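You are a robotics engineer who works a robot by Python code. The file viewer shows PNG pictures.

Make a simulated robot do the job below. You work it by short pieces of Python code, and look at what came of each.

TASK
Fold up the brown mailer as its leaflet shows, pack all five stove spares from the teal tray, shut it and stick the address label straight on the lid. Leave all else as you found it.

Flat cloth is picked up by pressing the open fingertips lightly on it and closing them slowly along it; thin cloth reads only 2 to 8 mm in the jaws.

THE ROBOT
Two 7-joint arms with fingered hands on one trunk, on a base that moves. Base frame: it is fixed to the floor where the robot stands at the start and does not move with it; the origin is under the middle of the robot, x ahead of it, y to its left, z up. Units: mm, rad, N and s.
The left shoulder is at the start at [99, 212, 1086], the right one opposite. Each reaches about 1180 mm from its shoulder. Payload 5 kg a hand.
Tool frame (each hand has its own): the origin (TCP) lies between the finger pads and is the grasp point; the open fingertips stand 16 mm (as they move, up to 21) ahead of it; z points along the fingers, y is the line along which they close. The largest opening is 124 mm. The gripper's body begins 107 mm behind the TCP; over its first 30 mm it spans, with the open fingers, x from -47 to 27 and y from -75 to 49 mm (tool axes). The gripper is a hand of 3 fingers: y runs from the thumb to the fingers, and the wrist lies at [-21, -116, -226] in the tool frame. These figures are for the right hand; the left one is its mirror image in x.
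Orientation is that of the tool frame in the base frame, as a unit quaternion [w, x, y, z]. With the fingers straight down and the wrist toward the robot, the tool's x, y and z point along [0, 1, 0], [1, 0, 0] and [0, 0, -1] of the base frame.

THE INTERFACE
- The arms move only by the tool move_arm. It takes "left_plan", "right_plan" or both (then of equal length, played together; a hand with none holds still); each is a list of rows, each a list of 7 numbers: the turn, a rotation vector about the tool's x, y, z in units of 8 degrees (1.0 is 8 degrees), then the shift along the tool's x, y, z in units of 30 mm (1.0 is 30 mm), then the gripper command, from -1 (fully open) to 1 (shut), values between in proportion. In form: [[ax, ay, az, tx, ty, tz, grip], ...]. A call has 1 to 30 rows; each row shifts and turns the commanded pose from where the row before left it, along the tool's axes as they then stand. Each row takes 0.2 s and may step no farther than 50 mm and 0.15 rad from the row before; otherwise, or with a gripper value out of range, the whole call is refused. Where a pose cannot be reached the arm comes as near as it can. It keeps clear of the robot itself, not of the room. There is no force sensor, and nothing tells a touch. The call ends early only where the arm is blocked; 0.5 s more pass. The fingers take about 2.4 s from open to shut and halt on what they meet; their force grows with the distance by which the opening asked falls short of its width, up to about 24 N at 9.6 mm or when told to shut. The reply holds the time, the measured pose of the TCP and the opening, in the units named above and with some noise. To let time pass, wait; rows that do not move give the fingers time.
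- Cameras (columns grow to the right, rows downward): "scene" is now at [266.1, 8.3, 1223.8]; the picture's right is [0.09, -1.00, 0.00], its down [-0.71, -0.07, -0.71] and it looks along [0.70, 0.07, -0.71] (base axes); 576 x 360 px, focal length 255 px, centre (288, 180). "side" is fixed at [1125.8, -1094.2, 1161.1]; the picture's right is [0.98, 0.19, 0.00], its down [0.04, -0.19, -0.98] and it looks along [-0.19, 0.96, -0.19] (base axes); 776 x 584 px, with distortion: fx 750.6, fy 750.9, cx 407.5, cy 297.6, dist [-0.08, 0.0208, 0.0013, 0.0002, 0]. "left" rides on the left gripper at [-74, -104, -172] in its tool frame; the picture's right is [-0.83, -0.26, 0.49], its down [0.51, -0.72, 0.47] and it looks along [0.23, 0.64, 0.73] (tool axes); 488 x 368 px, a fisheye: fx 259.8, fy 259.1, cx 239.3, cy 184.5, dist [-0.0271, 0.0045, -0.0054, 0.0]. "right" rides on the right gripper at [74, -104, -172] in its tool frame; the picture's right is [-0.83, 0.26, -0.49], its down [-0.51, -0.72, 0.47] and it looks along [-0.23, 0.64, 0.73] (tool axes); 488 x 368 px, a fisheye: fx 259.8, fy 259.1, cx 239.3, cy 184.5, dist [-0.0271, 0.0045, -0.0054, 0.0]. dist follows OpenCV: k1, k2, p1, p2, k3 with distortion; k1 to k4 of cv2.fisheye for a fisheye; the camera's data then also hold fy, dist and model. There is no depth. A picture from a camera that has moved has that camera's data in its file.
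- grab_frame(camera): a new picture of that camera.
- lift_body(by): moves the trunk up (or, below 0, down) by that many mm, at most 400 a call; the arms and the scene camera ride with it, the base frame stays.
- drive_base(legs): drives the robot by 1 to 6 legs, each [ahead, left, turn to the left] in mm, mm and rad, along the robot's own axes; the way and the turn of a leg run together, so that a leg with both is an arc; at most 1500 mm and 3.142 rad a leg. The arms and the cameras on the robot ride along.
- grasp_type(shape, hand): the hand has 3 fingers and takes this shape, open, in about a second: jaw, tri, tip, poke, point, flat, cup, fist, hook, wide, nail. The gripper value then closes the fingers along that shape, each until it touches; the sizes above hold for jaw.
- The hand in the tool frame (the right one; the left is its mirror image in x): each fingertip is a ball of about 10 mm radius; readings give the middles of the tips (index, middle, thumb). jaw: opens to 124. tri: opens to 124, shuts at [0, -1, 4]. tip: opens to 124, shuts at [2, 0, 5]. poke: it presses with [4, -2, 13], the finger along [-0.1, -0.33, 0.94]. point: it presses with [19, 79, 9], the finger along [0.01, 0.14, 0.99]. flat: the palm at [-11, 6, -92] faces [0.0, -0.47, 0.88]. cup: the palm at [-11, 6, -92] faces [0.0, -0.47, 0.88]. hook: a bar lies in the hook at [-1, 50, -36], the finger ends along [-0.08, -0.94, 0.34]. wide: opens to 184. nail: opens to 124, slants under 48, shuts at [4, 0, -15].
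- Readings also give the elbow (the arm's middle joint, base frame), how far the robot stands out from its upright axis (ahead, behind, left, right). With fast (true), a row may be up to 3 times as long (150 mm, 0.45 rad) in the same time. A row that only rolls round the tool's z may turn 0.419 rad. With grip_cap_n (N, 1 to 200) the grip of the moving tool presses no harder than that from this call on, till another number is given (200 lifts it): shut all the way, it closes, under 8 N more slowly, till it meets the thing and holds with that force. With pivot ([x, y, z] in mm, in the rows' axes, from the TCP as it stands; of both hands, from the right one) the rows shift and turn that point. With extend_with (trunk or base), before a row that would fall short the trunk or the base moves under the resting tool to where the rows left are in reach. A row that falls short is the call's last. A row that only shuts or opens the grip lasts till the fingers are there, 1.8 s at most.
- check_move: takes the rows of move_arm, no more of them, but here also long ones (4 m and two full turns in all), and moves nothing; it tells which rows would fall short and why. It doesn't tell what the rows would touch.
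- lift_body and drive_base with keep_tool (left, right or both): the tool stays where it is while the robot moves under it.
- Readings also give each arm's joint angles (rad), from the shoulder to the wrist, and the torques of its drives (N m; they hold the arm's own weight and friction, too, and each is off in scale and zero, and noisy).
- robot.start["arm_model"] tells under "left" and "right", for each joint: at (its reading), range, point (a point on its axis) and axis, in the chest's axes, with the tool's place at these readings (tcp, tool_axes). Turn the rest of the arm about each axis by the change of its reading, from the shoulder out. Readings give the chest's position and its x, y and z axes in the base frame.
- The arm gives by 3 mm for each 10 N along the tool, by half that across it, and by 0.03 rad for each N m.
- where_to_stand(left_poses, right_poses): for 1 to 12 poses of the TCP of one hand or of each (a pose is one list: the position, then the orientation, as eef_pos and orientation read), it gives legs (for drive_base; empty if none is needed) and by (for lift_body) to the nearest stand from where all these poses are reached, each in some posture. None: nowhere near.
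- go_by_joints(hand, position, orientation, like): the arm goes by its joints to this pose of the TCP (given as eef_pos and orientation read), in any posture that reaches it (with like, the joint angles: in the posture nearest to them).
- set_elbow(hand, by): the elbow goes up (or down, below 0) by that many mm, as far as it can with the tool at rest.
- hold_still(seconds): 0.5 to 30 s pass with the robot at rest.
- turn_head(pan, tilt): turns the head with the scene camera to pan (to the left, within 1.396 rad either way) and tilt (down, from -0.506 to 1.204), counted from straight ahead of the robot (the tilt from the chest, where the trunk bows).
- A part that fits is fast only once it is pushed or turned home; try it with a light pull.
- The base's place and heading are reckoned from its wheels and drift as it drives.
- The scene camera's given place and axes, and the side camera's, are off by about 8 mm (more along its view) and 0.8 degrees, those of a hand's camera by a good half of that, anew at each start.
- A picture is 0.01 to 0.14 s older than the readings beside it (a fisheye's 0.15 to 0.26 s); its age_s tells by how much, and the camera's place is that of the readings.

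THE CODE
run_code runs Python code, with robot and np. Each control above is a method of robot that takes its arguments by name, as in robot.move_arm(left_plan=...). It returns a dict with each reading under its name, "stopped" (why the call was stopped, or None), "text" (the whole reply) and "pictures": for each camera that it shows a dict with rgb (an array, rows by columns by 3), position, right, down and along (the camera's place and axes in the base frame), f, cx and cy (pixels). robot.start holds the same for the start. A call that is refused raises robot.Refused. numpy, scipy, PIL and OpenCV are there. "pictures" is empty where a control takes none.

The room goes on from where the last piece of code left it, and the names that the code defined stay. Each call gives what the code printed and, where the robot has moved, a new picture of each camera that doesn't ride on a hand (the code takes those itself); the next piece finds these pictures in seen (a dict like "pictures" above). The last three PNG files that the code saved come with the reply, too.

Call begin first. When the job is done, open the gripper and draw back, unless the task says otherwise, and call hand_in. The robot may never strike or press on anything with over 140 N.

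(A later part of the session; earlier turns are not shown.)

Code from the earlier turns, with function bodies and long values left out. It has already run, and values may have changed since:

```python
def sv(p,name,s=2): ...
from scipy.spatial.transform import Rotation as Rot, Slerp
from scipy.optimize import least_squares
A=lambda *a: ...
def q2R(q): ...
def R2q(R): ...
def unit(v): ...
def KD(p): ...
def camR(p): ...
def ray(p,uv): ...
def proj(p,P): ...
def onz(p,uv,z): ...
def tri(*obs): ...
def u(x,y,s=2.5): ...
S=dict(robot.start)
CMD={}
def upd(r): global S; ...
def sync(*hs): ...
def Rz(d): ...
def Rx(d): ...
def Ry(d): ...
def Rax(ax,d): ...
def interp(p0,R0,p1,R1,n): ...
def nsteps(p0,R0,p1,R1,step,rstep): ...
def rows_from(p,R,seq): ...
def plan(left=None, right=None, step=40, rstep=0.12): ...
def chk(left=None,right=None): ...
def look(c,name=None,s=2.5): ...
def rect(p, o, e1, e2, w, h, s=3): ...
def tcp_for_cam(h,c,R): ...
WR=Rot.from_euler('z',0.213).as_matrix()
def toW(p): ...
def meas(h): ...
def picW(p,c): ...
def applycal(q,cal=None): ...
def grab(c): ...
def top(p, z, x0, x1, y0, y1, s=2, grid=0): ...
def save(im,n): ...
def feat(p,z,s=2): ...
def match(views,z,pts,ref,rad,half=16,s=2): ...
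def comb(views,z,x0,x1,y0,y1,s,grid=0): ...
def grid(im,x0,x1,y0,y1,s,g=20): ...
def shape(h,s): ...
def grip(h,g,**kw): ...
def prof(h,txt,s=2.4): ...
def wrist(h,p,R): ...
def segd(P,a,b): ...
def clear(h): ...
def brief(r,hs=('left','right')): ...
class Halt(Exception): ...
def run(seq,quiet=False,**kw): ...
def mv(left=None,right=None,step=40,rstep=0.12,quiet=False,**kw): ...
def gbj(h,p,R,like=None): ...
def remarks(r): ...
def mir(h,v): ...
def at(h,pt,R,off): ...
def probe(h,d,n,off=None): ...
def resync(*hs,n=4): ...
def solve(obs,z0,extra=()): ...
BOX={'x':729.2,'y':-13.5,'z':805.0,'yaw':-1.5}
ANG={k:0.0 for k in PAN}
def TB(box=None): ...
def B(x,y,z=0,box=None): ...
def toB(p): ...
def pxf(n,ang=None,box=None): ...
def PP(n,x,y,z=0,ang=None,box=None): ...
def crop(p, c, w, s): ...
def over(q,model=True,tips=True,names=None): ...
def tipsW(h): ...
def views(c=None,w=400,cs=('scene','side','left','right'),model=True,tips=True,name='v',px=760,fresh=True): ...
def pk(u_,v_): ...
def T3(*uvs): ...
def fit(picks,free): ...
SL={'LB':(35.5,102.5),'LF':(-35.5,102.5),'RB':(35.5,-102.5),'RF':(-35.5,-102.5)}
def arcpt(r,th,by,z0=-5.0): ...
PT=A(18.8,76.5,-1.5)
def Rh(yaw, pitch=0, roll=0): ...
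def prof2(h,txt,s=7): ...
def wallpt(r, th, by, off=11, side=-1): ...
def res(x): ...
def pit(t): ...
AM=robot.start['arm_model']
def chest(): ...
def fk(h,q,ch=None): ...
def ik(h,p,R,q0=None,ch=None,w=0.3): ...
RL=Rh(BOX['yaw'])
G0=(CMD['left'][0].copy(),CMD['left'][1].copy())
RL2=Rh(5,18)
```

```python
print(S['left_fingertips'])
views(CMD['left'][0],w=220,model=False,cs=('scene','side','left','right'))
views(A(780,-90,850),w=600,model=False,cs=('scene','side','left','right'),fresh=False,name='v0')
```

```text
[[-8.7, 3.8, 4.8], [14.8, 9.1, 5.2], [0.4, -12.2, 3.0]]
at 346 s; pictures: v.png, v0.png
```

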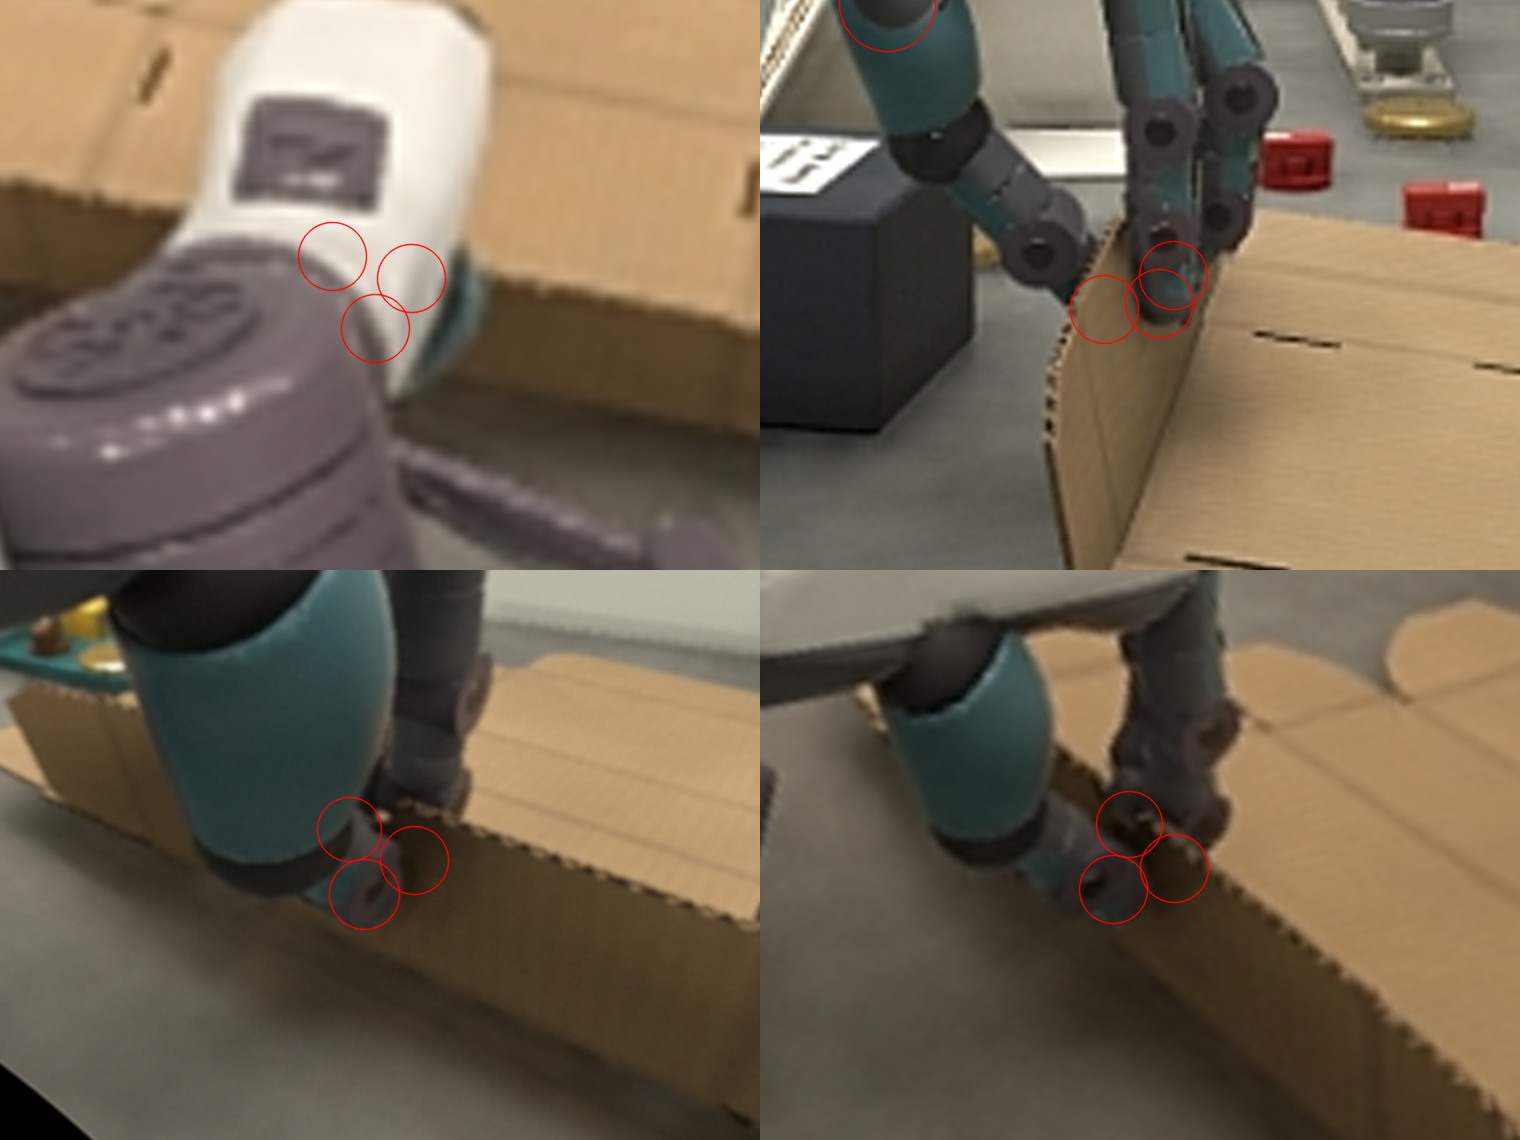

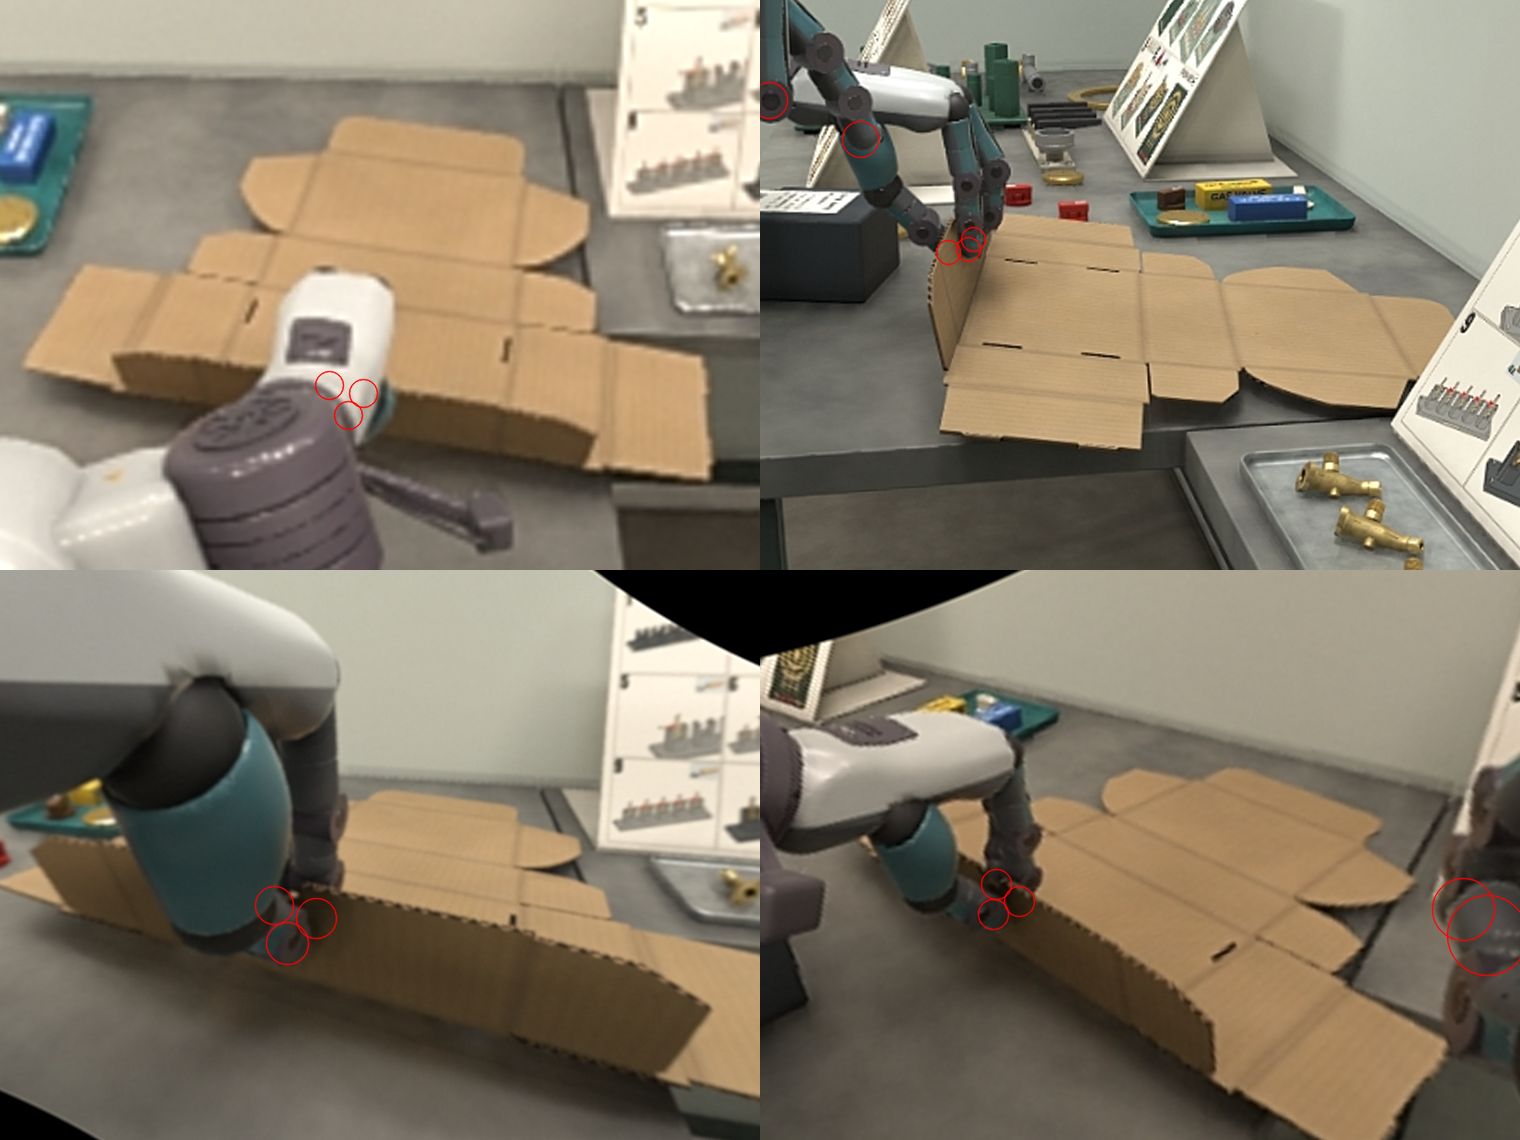

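```python
mv(right=(A(600,-500,1080),Rh(45,10)))
mv(left=[(A(640,-80,888),Rh(3,30)),(A(640,-80,888),Rh(3,42))],step=8,rstep=0.035)
print(S['left_fingertips'])
views(A(780,-90,850),w=600,model=False,cs=('scene','side','left','right'))
```

```text
right [ 601.  -499.  1079.3] err [ 1.   1.  -0.7] [-0.2  0.3  0.2] w 0.2 elb [ 118. -831. 1310.] clr 439 q [ 1.43  1.54 -1.18  2.12  1.76 -0.72 -0.33]
left [639.8 -79.2 887.2] err [-0.2  0.8 -0.8] [-0.1  0.1 -0.1] w 0.0 elb [254. 346. 971.] clr 263 q [ 0.79  0.69 -1.22  2.17 -0.7  -1.35  1.45]
[[-8.0, 3.9, 4.6], [14.6, 8.7, 4.2], [0.4, -12.2, 3.0]]
at 351 s; pictures: scene, side, v.png
```

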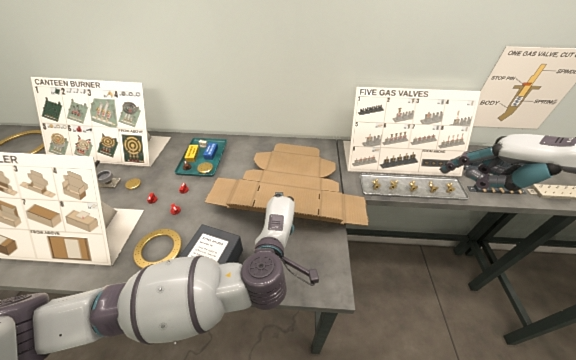

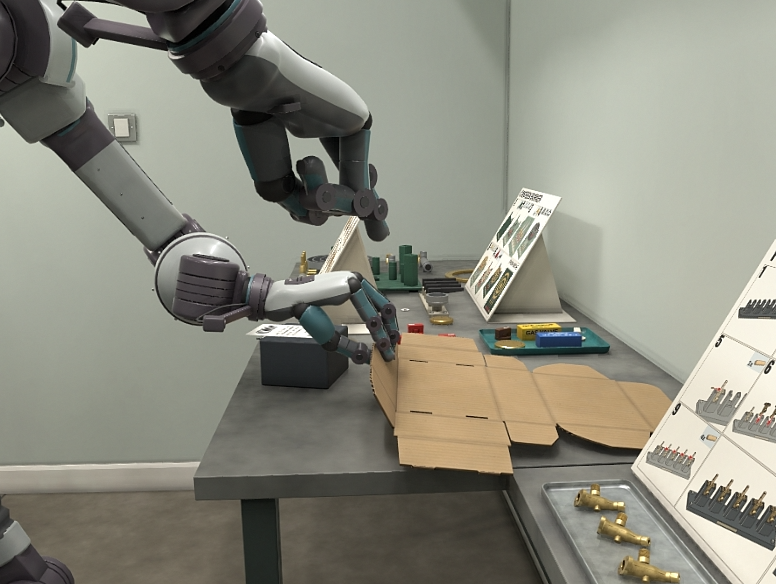

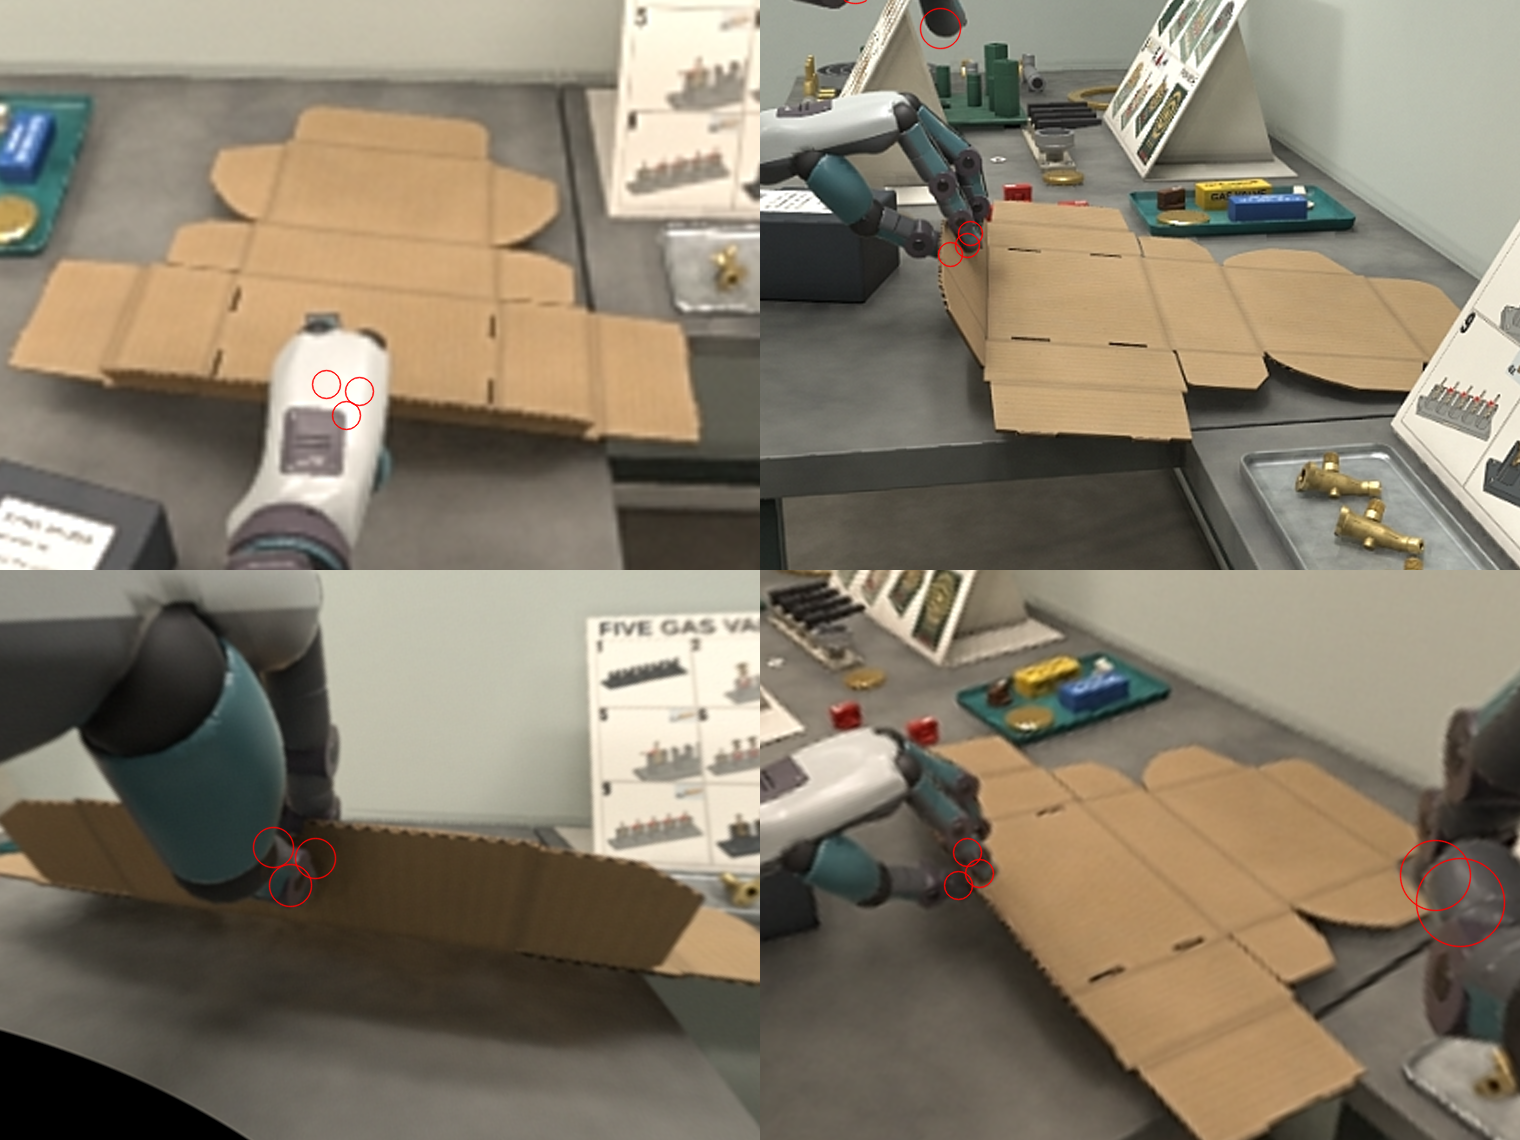

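```python
BOX['pitch']=0.0; BOX['roll']=0.0
def TB(box=None):
    b=box or BOX; return A(b['x'],b['y'],b['z']),Rz(b['yaw'])@Ry(-b['pitch'])@Rx(b['roll'])
BOX.update(x=720,y=-85,z=845,yaw=-3); ANG['front']=60
fit([('base',SL['LF'],(1025,250)),('base',SL['LB'],(1106,255)),('base',SL['RF'],(1030,339)),('base',SL['RB'],(1128,345)),
 ('base',SL['LB'],(236,298)),('base',SL['LF'],(218,361)),('base',SL['RB'],(492,325)),('base',SL['RF'],(491,390)),
 ('base',SL['LB'],(1050,809)),('base',SL['RB'],(1188,944)),('base',SL['RF'],(1107,974)),
 ('back',(135,-100),(1267,353)),('back',(135,100),(1224,263)),('back',(135,-100),(1297,908)),('back',(135,100),(1144,786)),('back',(135,-100),(495,244)),
 ('lid',(263,-97),(490,161)),('lid',(263,97),(293,142)),('lid',(263,-97),(1428,362)),('lid',(263,97),(1355,275)),
 ('front',(-136,-105),(557,848)),('feR',(-119,-168),(702,895)),('feR',(-119,-168),(588,420)),('feL',(-119,168),(104,373))],['x','y','z','yaw','pitch','roll','front','back','lid'])
views(A(780,-90,850),w=600,cs=('scene','side','left','right'),fresh=False)
```

```text
{'x': 727.2, 'y': -79.1, 'z': 841.0, 'yaw': -0.7, 'pitch': -5.8, 'roll': 2.6, 'front': 55.9, 'back': 0.4, 'lid': -1.6} res [0.3 0.7 1.6 1.3 0.3 0.5 2.2 1.9 1.1 2.9 1.2 3.4 4.4 5.9 1.8 1.1 2.1 4.4 1.1 4.8 6.1 1.  7.3 3.1]
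at 351 s; pictures: v.png
```

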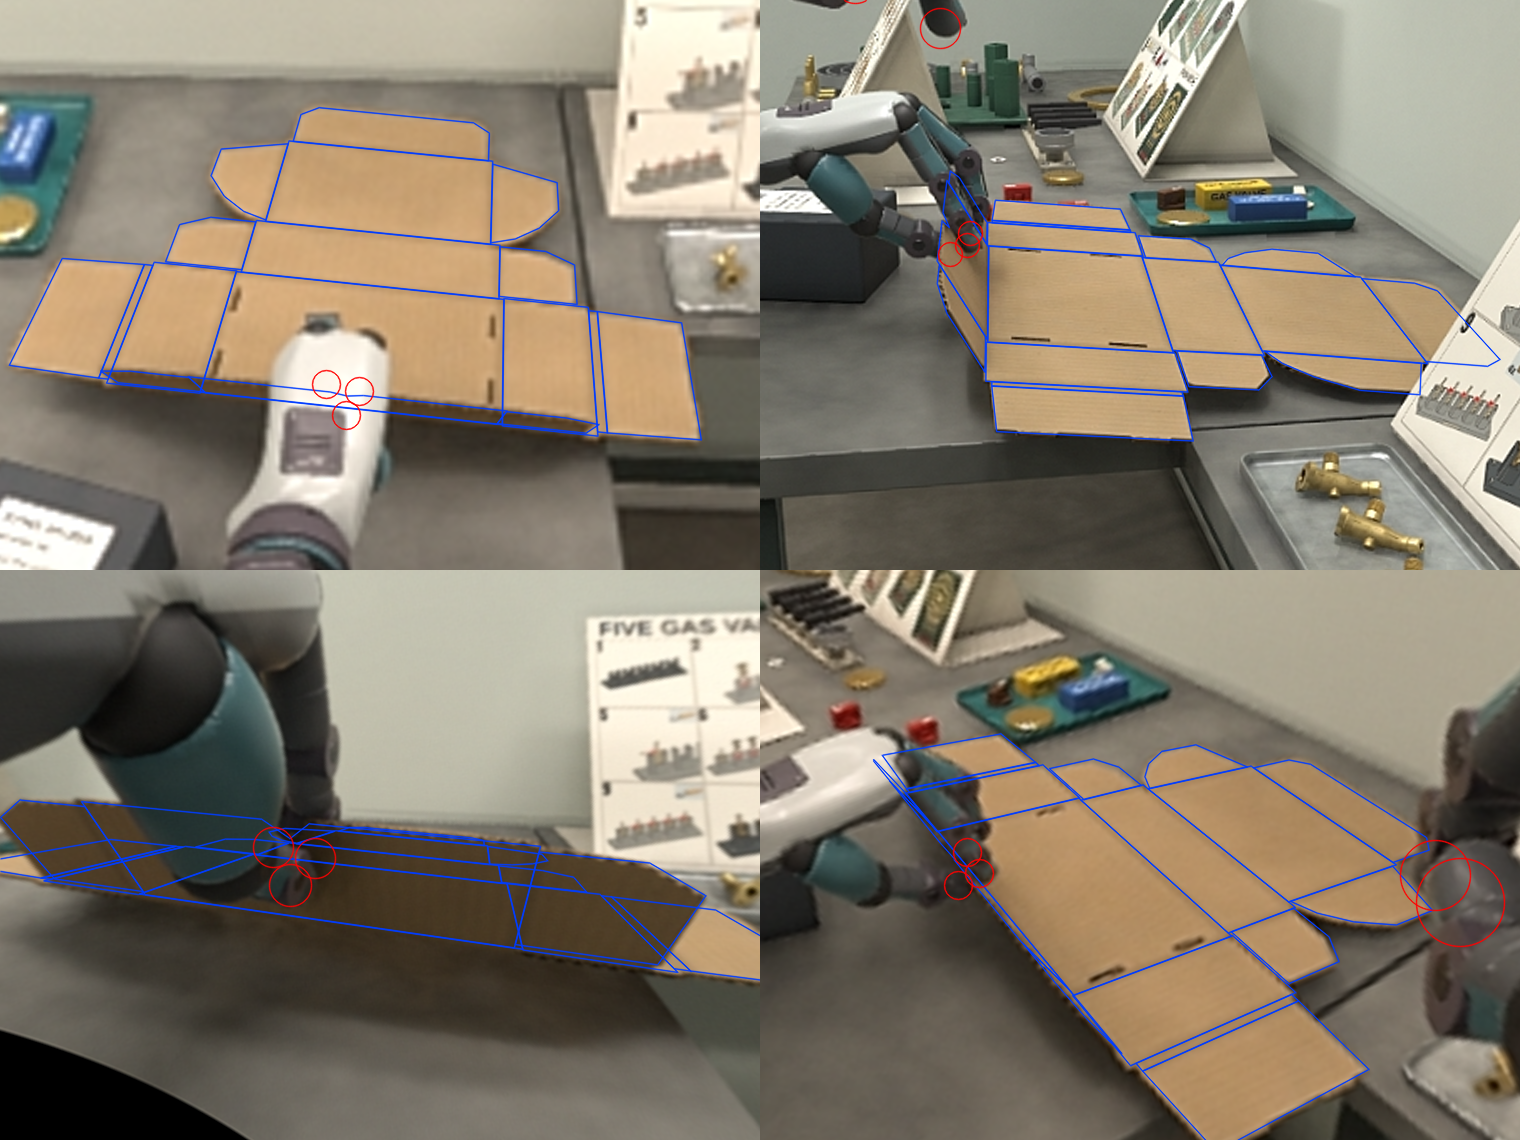

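```python
mv(left=[(A(635,-75,900),Rh(3,28)),(A(620,-60,940),Rh(0,15)),(A(590,-35,950),Rh(-8,10))],step=10,rstep=0.05)
print(S['left_fingertips'])
views(A(730,-90,850),w=700,cs=('scene','side','left','right'),model=False)
```

```text
left [590.9 -33.8 950.2] err [0.9 1.2 0.2] [-0.4  0.1 -0.2] w 0.0 elb [ 286.  413. 1062.] clr 267 q [ 0.96  0.86 -0.99  2.38  0.3  -1.43  1.09]
[[-8.0, 3.9, 4.6], [16.3, 7.1, 3.6], [0.4, -12.2, 3.0]]
at 354 s; pictures: scene, side, v.png
```

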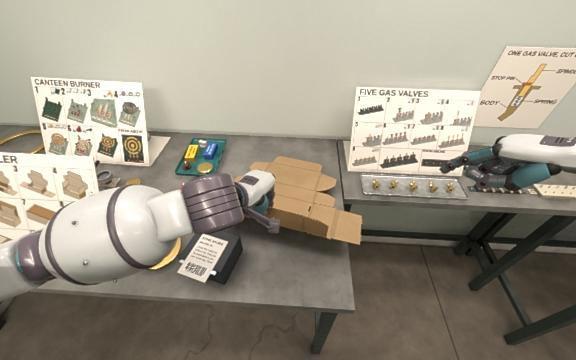

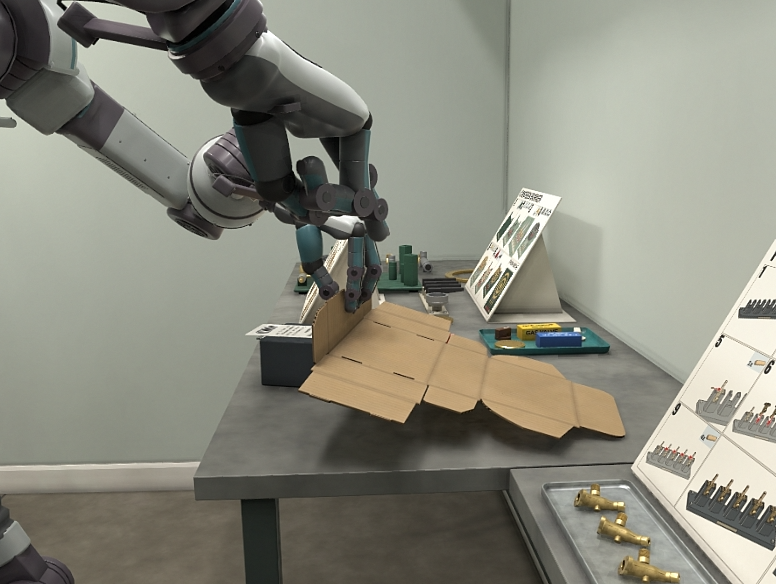

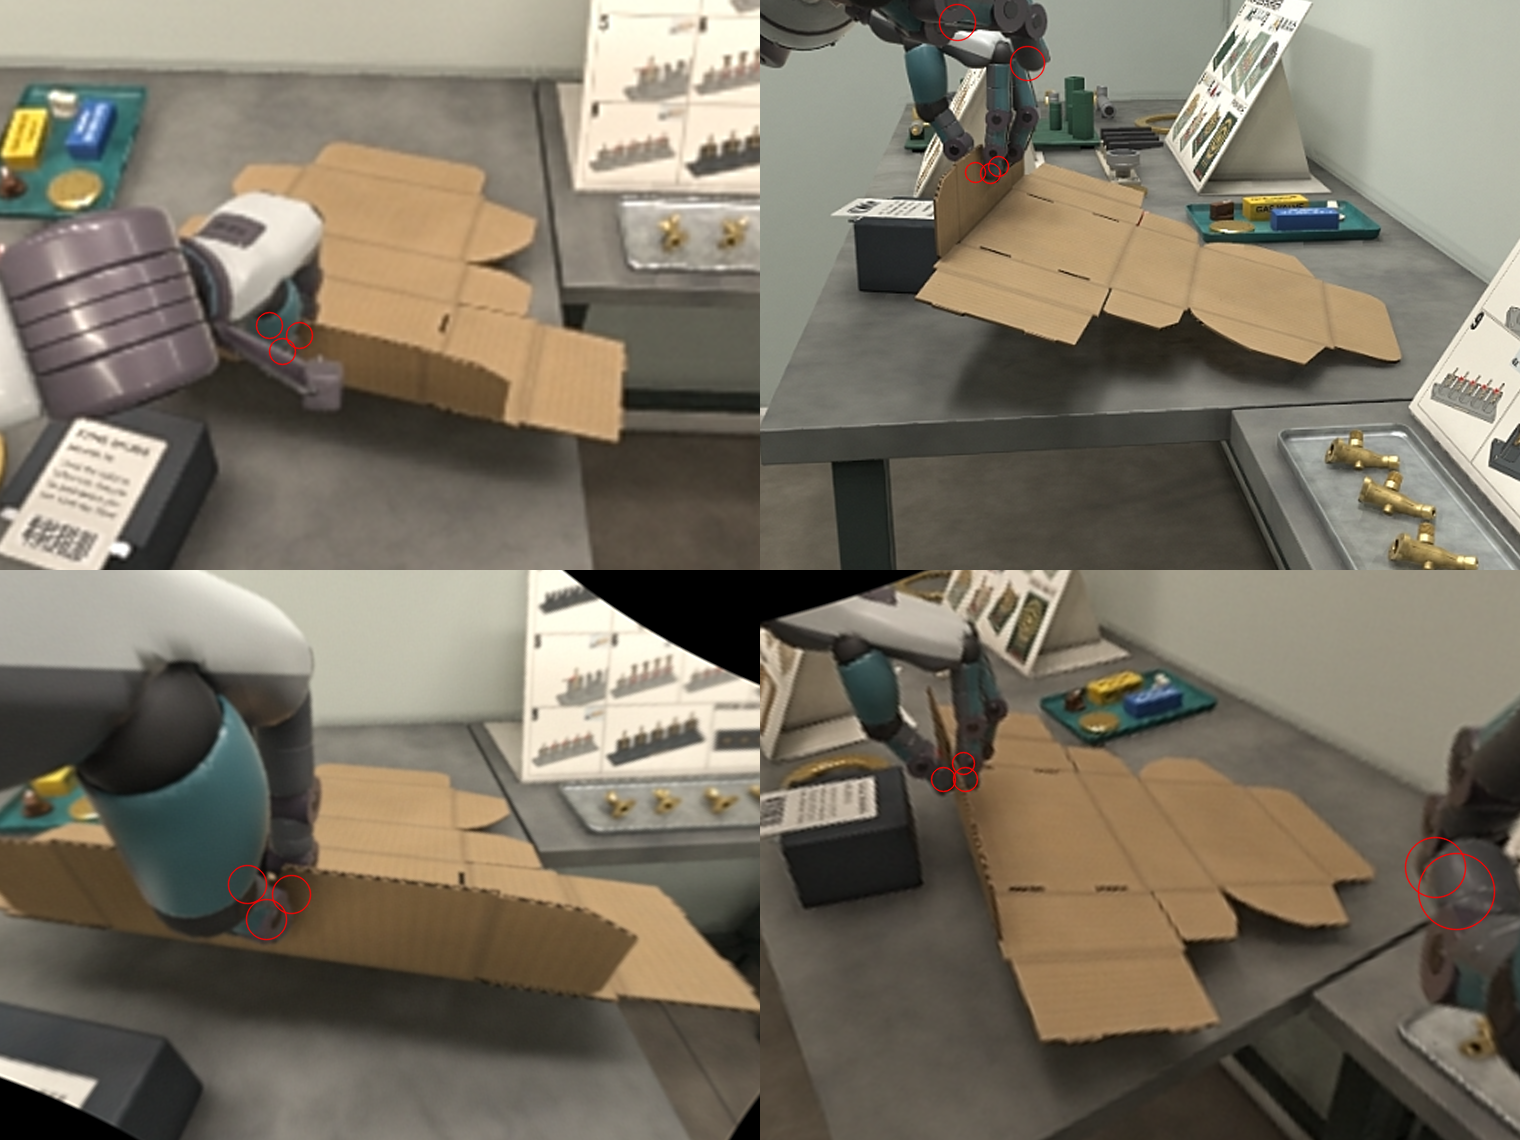

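```python
W1=[(A(555,-10,952),Rh(-15,5)),(A(545,0,955),Rh(-30,3))]
for p,R in W1: print(ik('left',p,R))
mv(left=W1,step=10,rstep=0.04)
print(S['left_fingertips'])
views(A(700,-130,850),w=700,cs=('scene','side','left','right'),model=False)
```

```text
(array([ 0.967,  0.976, -0.974,  2.428,  0.477, -1.355,  0.991]), np.float64(0.005812259888531342), array([ 261.97 ,  449.127, 1095.105]))
(array([ 1.004,  1.073, -0.975,  2.403,  0.701, -1.151,  0.72 ]), np.float64(0.005355614211802647), array([ 246.165,  475.663, 1131.996]))
left [545.6   1.6 954.9] err [ 0.6  1.6 -0.1] [-0.3  0.1 -0.3] w 0.0 elb [ 246.  478. 1134.] clr 291 q [ 1.    1.08 -0.98  2.4   0.71 -1.14  0.72]
[[-8.0, 3.9, 4.6], [15.8, 5.9, 3.5], [0.4, -12.2, 3.0]]
at 357 s; pictures: scene, side, v.png
```

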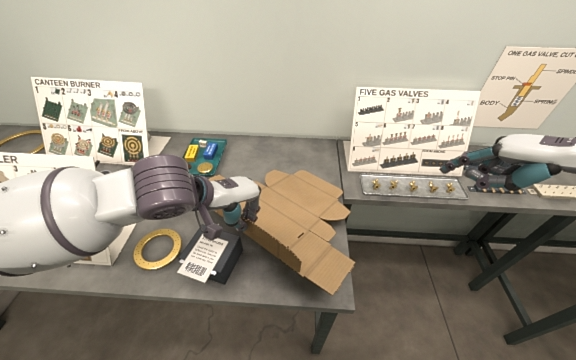

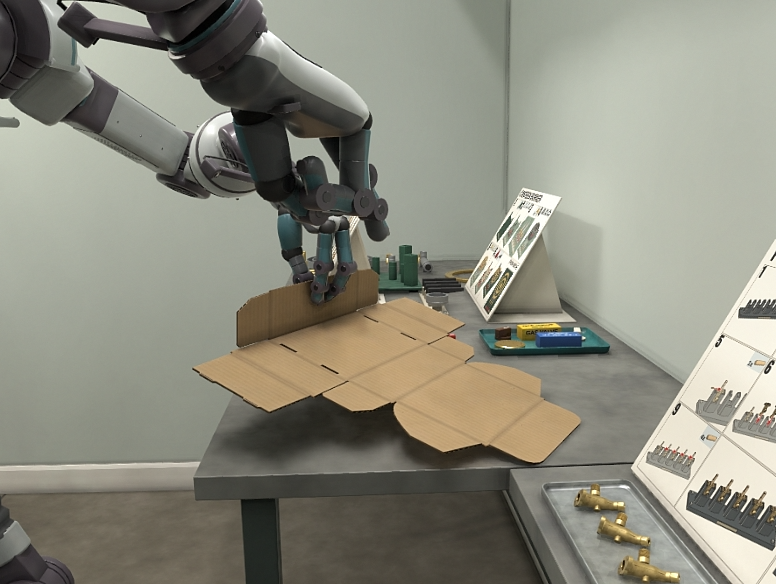

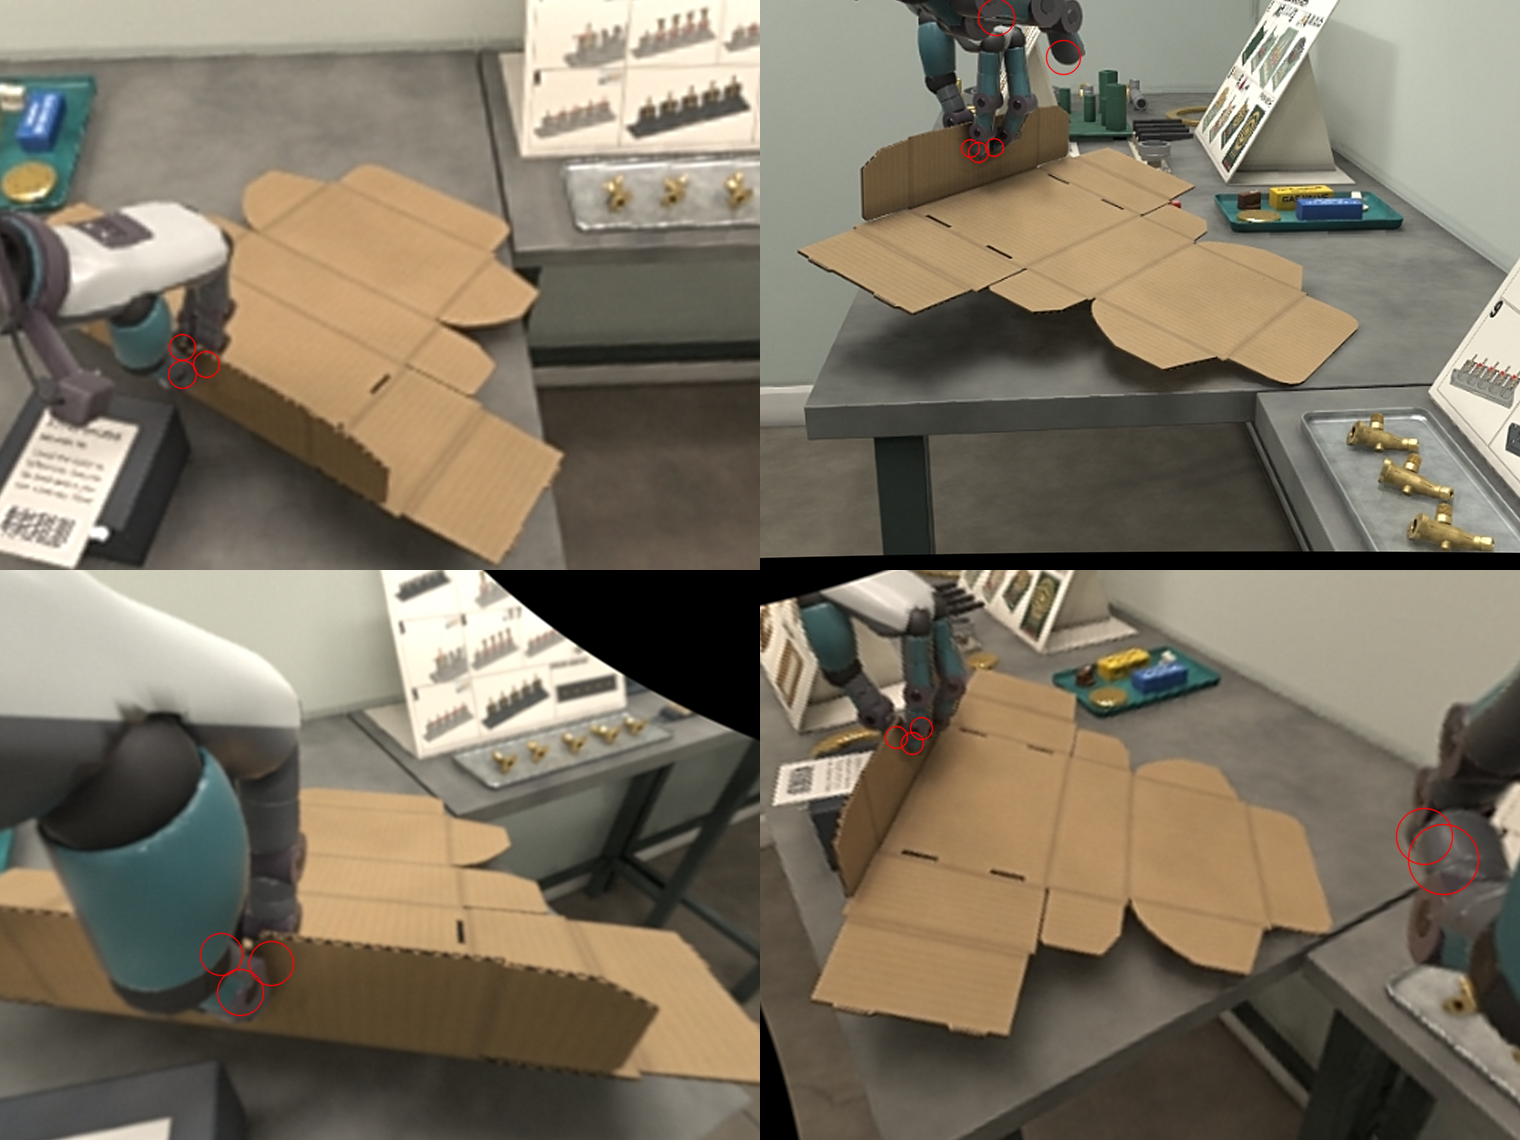

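```python
W1=[(A(540,5,955),Rh(-35,18)),(A(540,5,955),Rh(-50,18)),(A(545,0,950),Rh(-62,15))]
for p,R in W1: print(ik('left',p,R))
mv(left=W1,step=10,rstep=0.04)
print(S['left_fingertips'])
views(A(650,-160,850),w=700,cs=('scene','side','left','right'),model=False)
```

```text
(array([ 0.823,  1.214, -0.938,  2.44 ,  0.445, -0.759,  0.775]), np.float64(0.00656245192166259), array([ 181.969,  507.716, 1157.511]))
(array([ 0.961,  1.265, -1.043,  2.351,  0.867, -0.541,  0.314]), np.float64(0.0038375004948716872), array([ 188.442,  516.4  , 1189.091]))
(array([ 0.952,  1.197, -0.959,  2.259,  1.303, -0.641, -0.196]), np.float64(0.001292673660095785), array([ 205.921,  504.12 , 1166.211]))
left [545.8   1.9 949.2] err [ 0.8  1.9 -0.8] [ 0.1  0.1 -0.2] w 0.0 elb [ 221.  508. 1198.] clr 247 q [ 1.14  1.23 -1.18  2.25  1.32 -0.57 -0.17]
[[-3.6, 4.1, 5.5], [15.6, 7.0, 3.4], [2.0, -12.9, 2.5]]
at 362 s; pictures: scene, side, v.png
```

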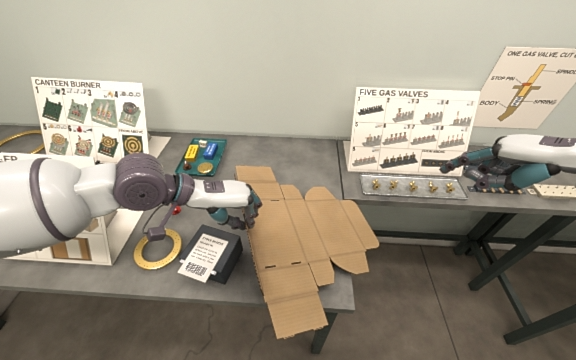

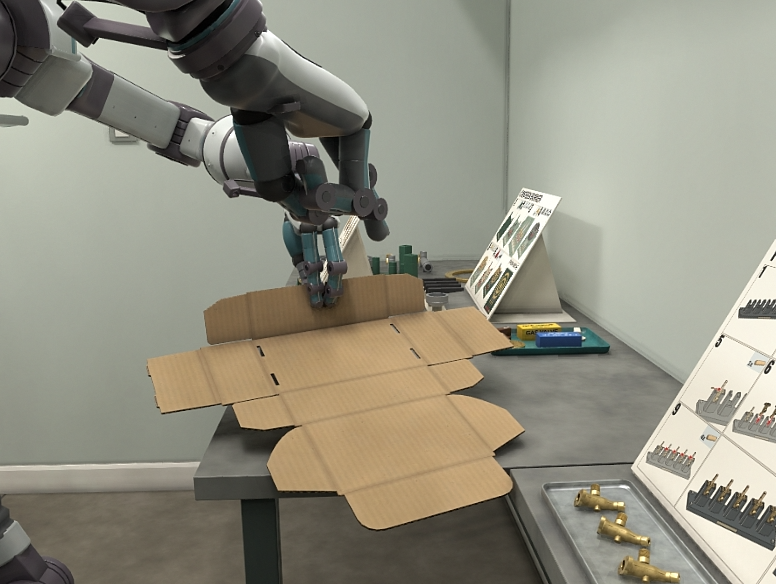

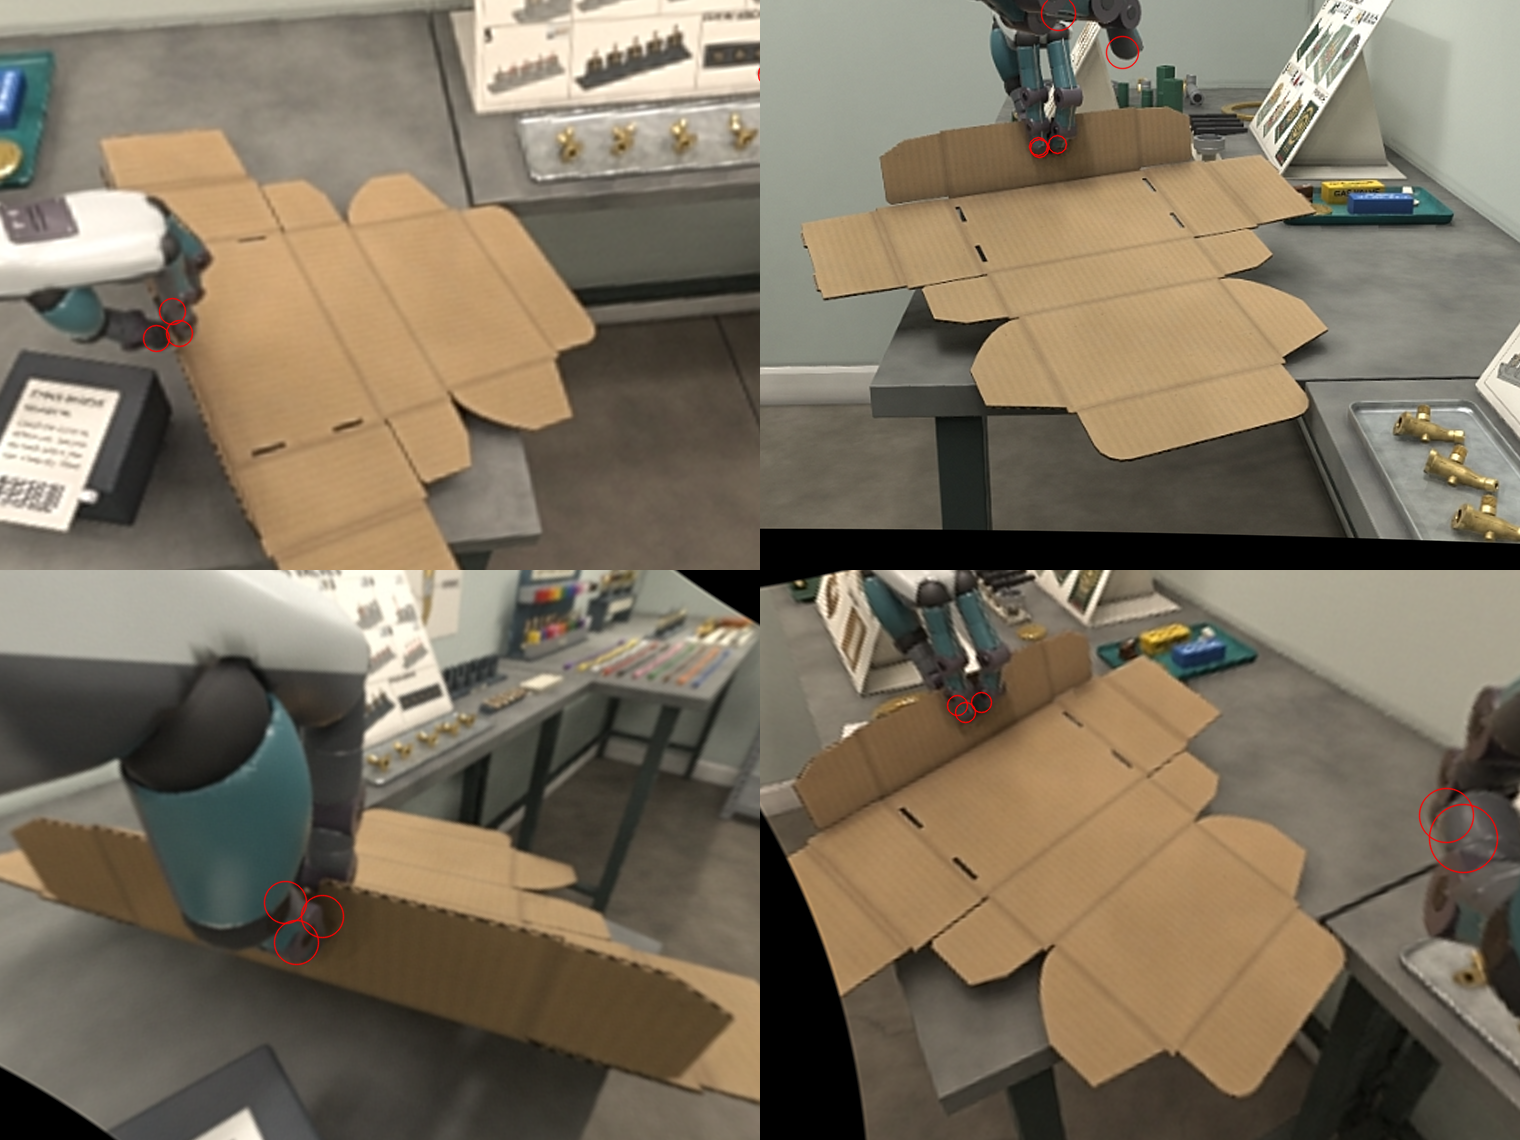

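```python
W1=[(A(548,-10,940),Rh(-76,12)),(A(570,-50,900),Rh(-83,10)),(A(592,-90,868),Rh(-85,6)),(A(595,-108,856),Rh(-86,2))]
for p,R in W1: print(ik('left',p,R))
mv(left=W1,step=10,rstep=0.04)
print(S['left_fingertips'])
views(A(600,-220,820),w=700,cs=('scene','side','left','right'),model=False)
```

```text
(array([ 1.173,  1.144, -1.164,  2.157,  1.604, -0.729, -0.56 ]), np.float64(0.0006849139643182865), array([ 251.72 ,  492.852, 1177.734]))
(array([ 1.193,  0.991, -1.206,  2.033,  1.604, -0.813, -0.667]), np.float64(0.000764594897053137), array([ 301.054,  452.748, 1139.834]))
(array([ 1.244,  0.859, -1.278,  1.939,  1.513, -0.86 , -0.616]), np.float64(0.0006763849158926563), array([ 346.898,  410.642, 1120.457]))
(array([ 1.283,  0.797, -1.327,  1.913,  1.442, -0.908, -0.55 ]), np.float64(0.0005908045092193755), array([ 370.379,  388.709, 1118.039]))
left [ 595.1 -106.1  856.6] err [0.1 1.9 0.6] [0.1 0.3 0. ] w 0.0 elb [ 371.  390. 1118.] clr 195 q [ 1.29  0.8  -1.33  1.91  1.45 -0.91 -0.56]
[[-11.5, 3.1, 4.6], [15.6, 7.0, 3.4], [-2.1, -12.8, 4.9]]
at 367 s; pictures: scene, side, v.png
```

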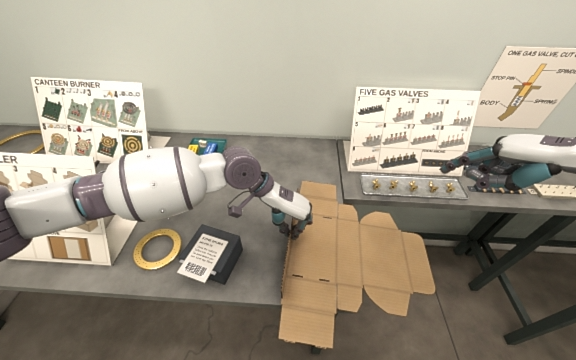

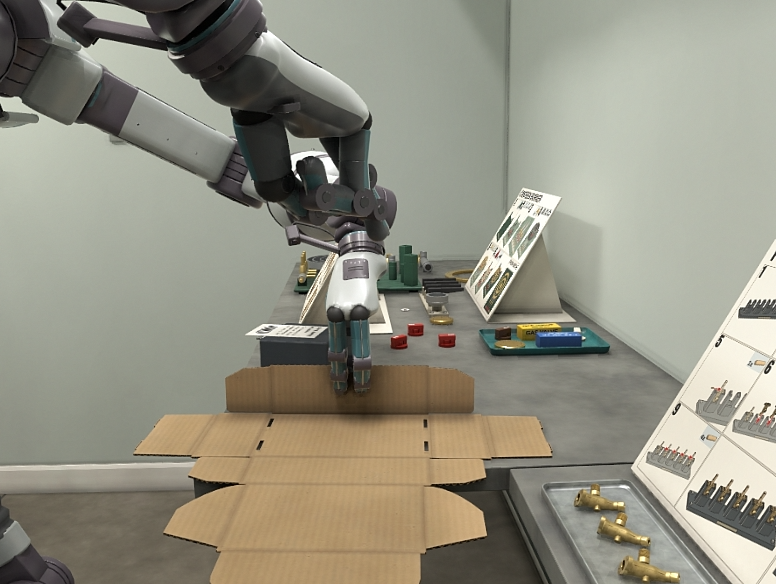

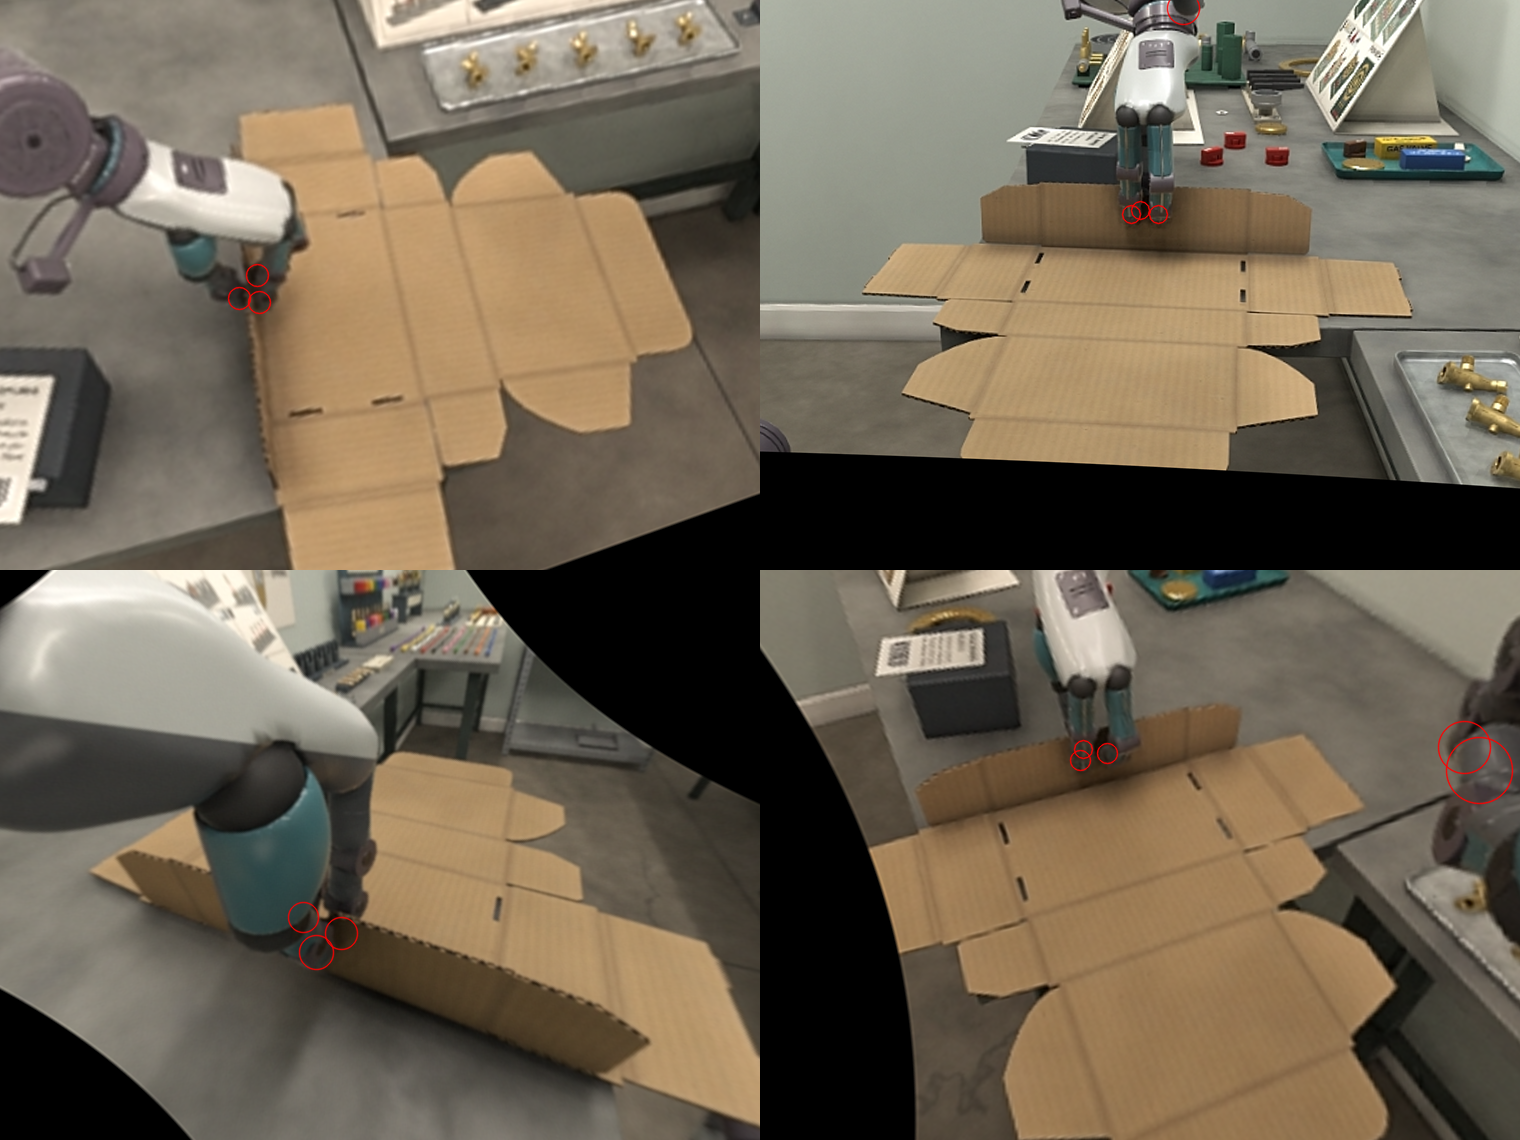

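```python
BOX.update(x=592,y=-175,z=810,yaw=-92,pitch=0,roll=0); ANG.update(front=90,back=0,lid=0)
fit([('base',SL['RF'],(1039,258)),('base',SL['RB'],(1026,286)),('base',SL['LF'],(1243,266)),('base',SL['LB'],(1243,296)),
 ('base',SL['RF'],(306,412)),('base',SL['RB'],(387,401)),('base',SL['LB'],(350,213)),
 ('base',SL['RF'],(1004,832)),('base',SL['RB'],(1022,888)),('base',SL['LF'],(1194,780)),('base',SL['LB'],(1224,827)),('base',SL['RB'],(498,908)),
 ('front',(-136,-105),(1041,183)),('front',(-136,105),(1252,192)),('front',(-136,105),(1186,709)),('feR',(-119,-168),(650,1040))],['x','y','z','yaw','pitch','roll','front'])
print(B(-67,0))
```

```text
{'x': 593.9, 'y': -171.2, 'z': 809.1, 'yaw': -91.4, 'pitch': -1.3, 'roll': -0.7, 'front': 88.4} res [0.9 0.2 1.5 0.3 1.  1.  0.7 0.8 1.2 0.4 0.4 0.3 0.4 3.  2.4 0.4]
[ 595.618 -104.214  810.698]
at 367 s; pictures: none, as the robot has not moved
```

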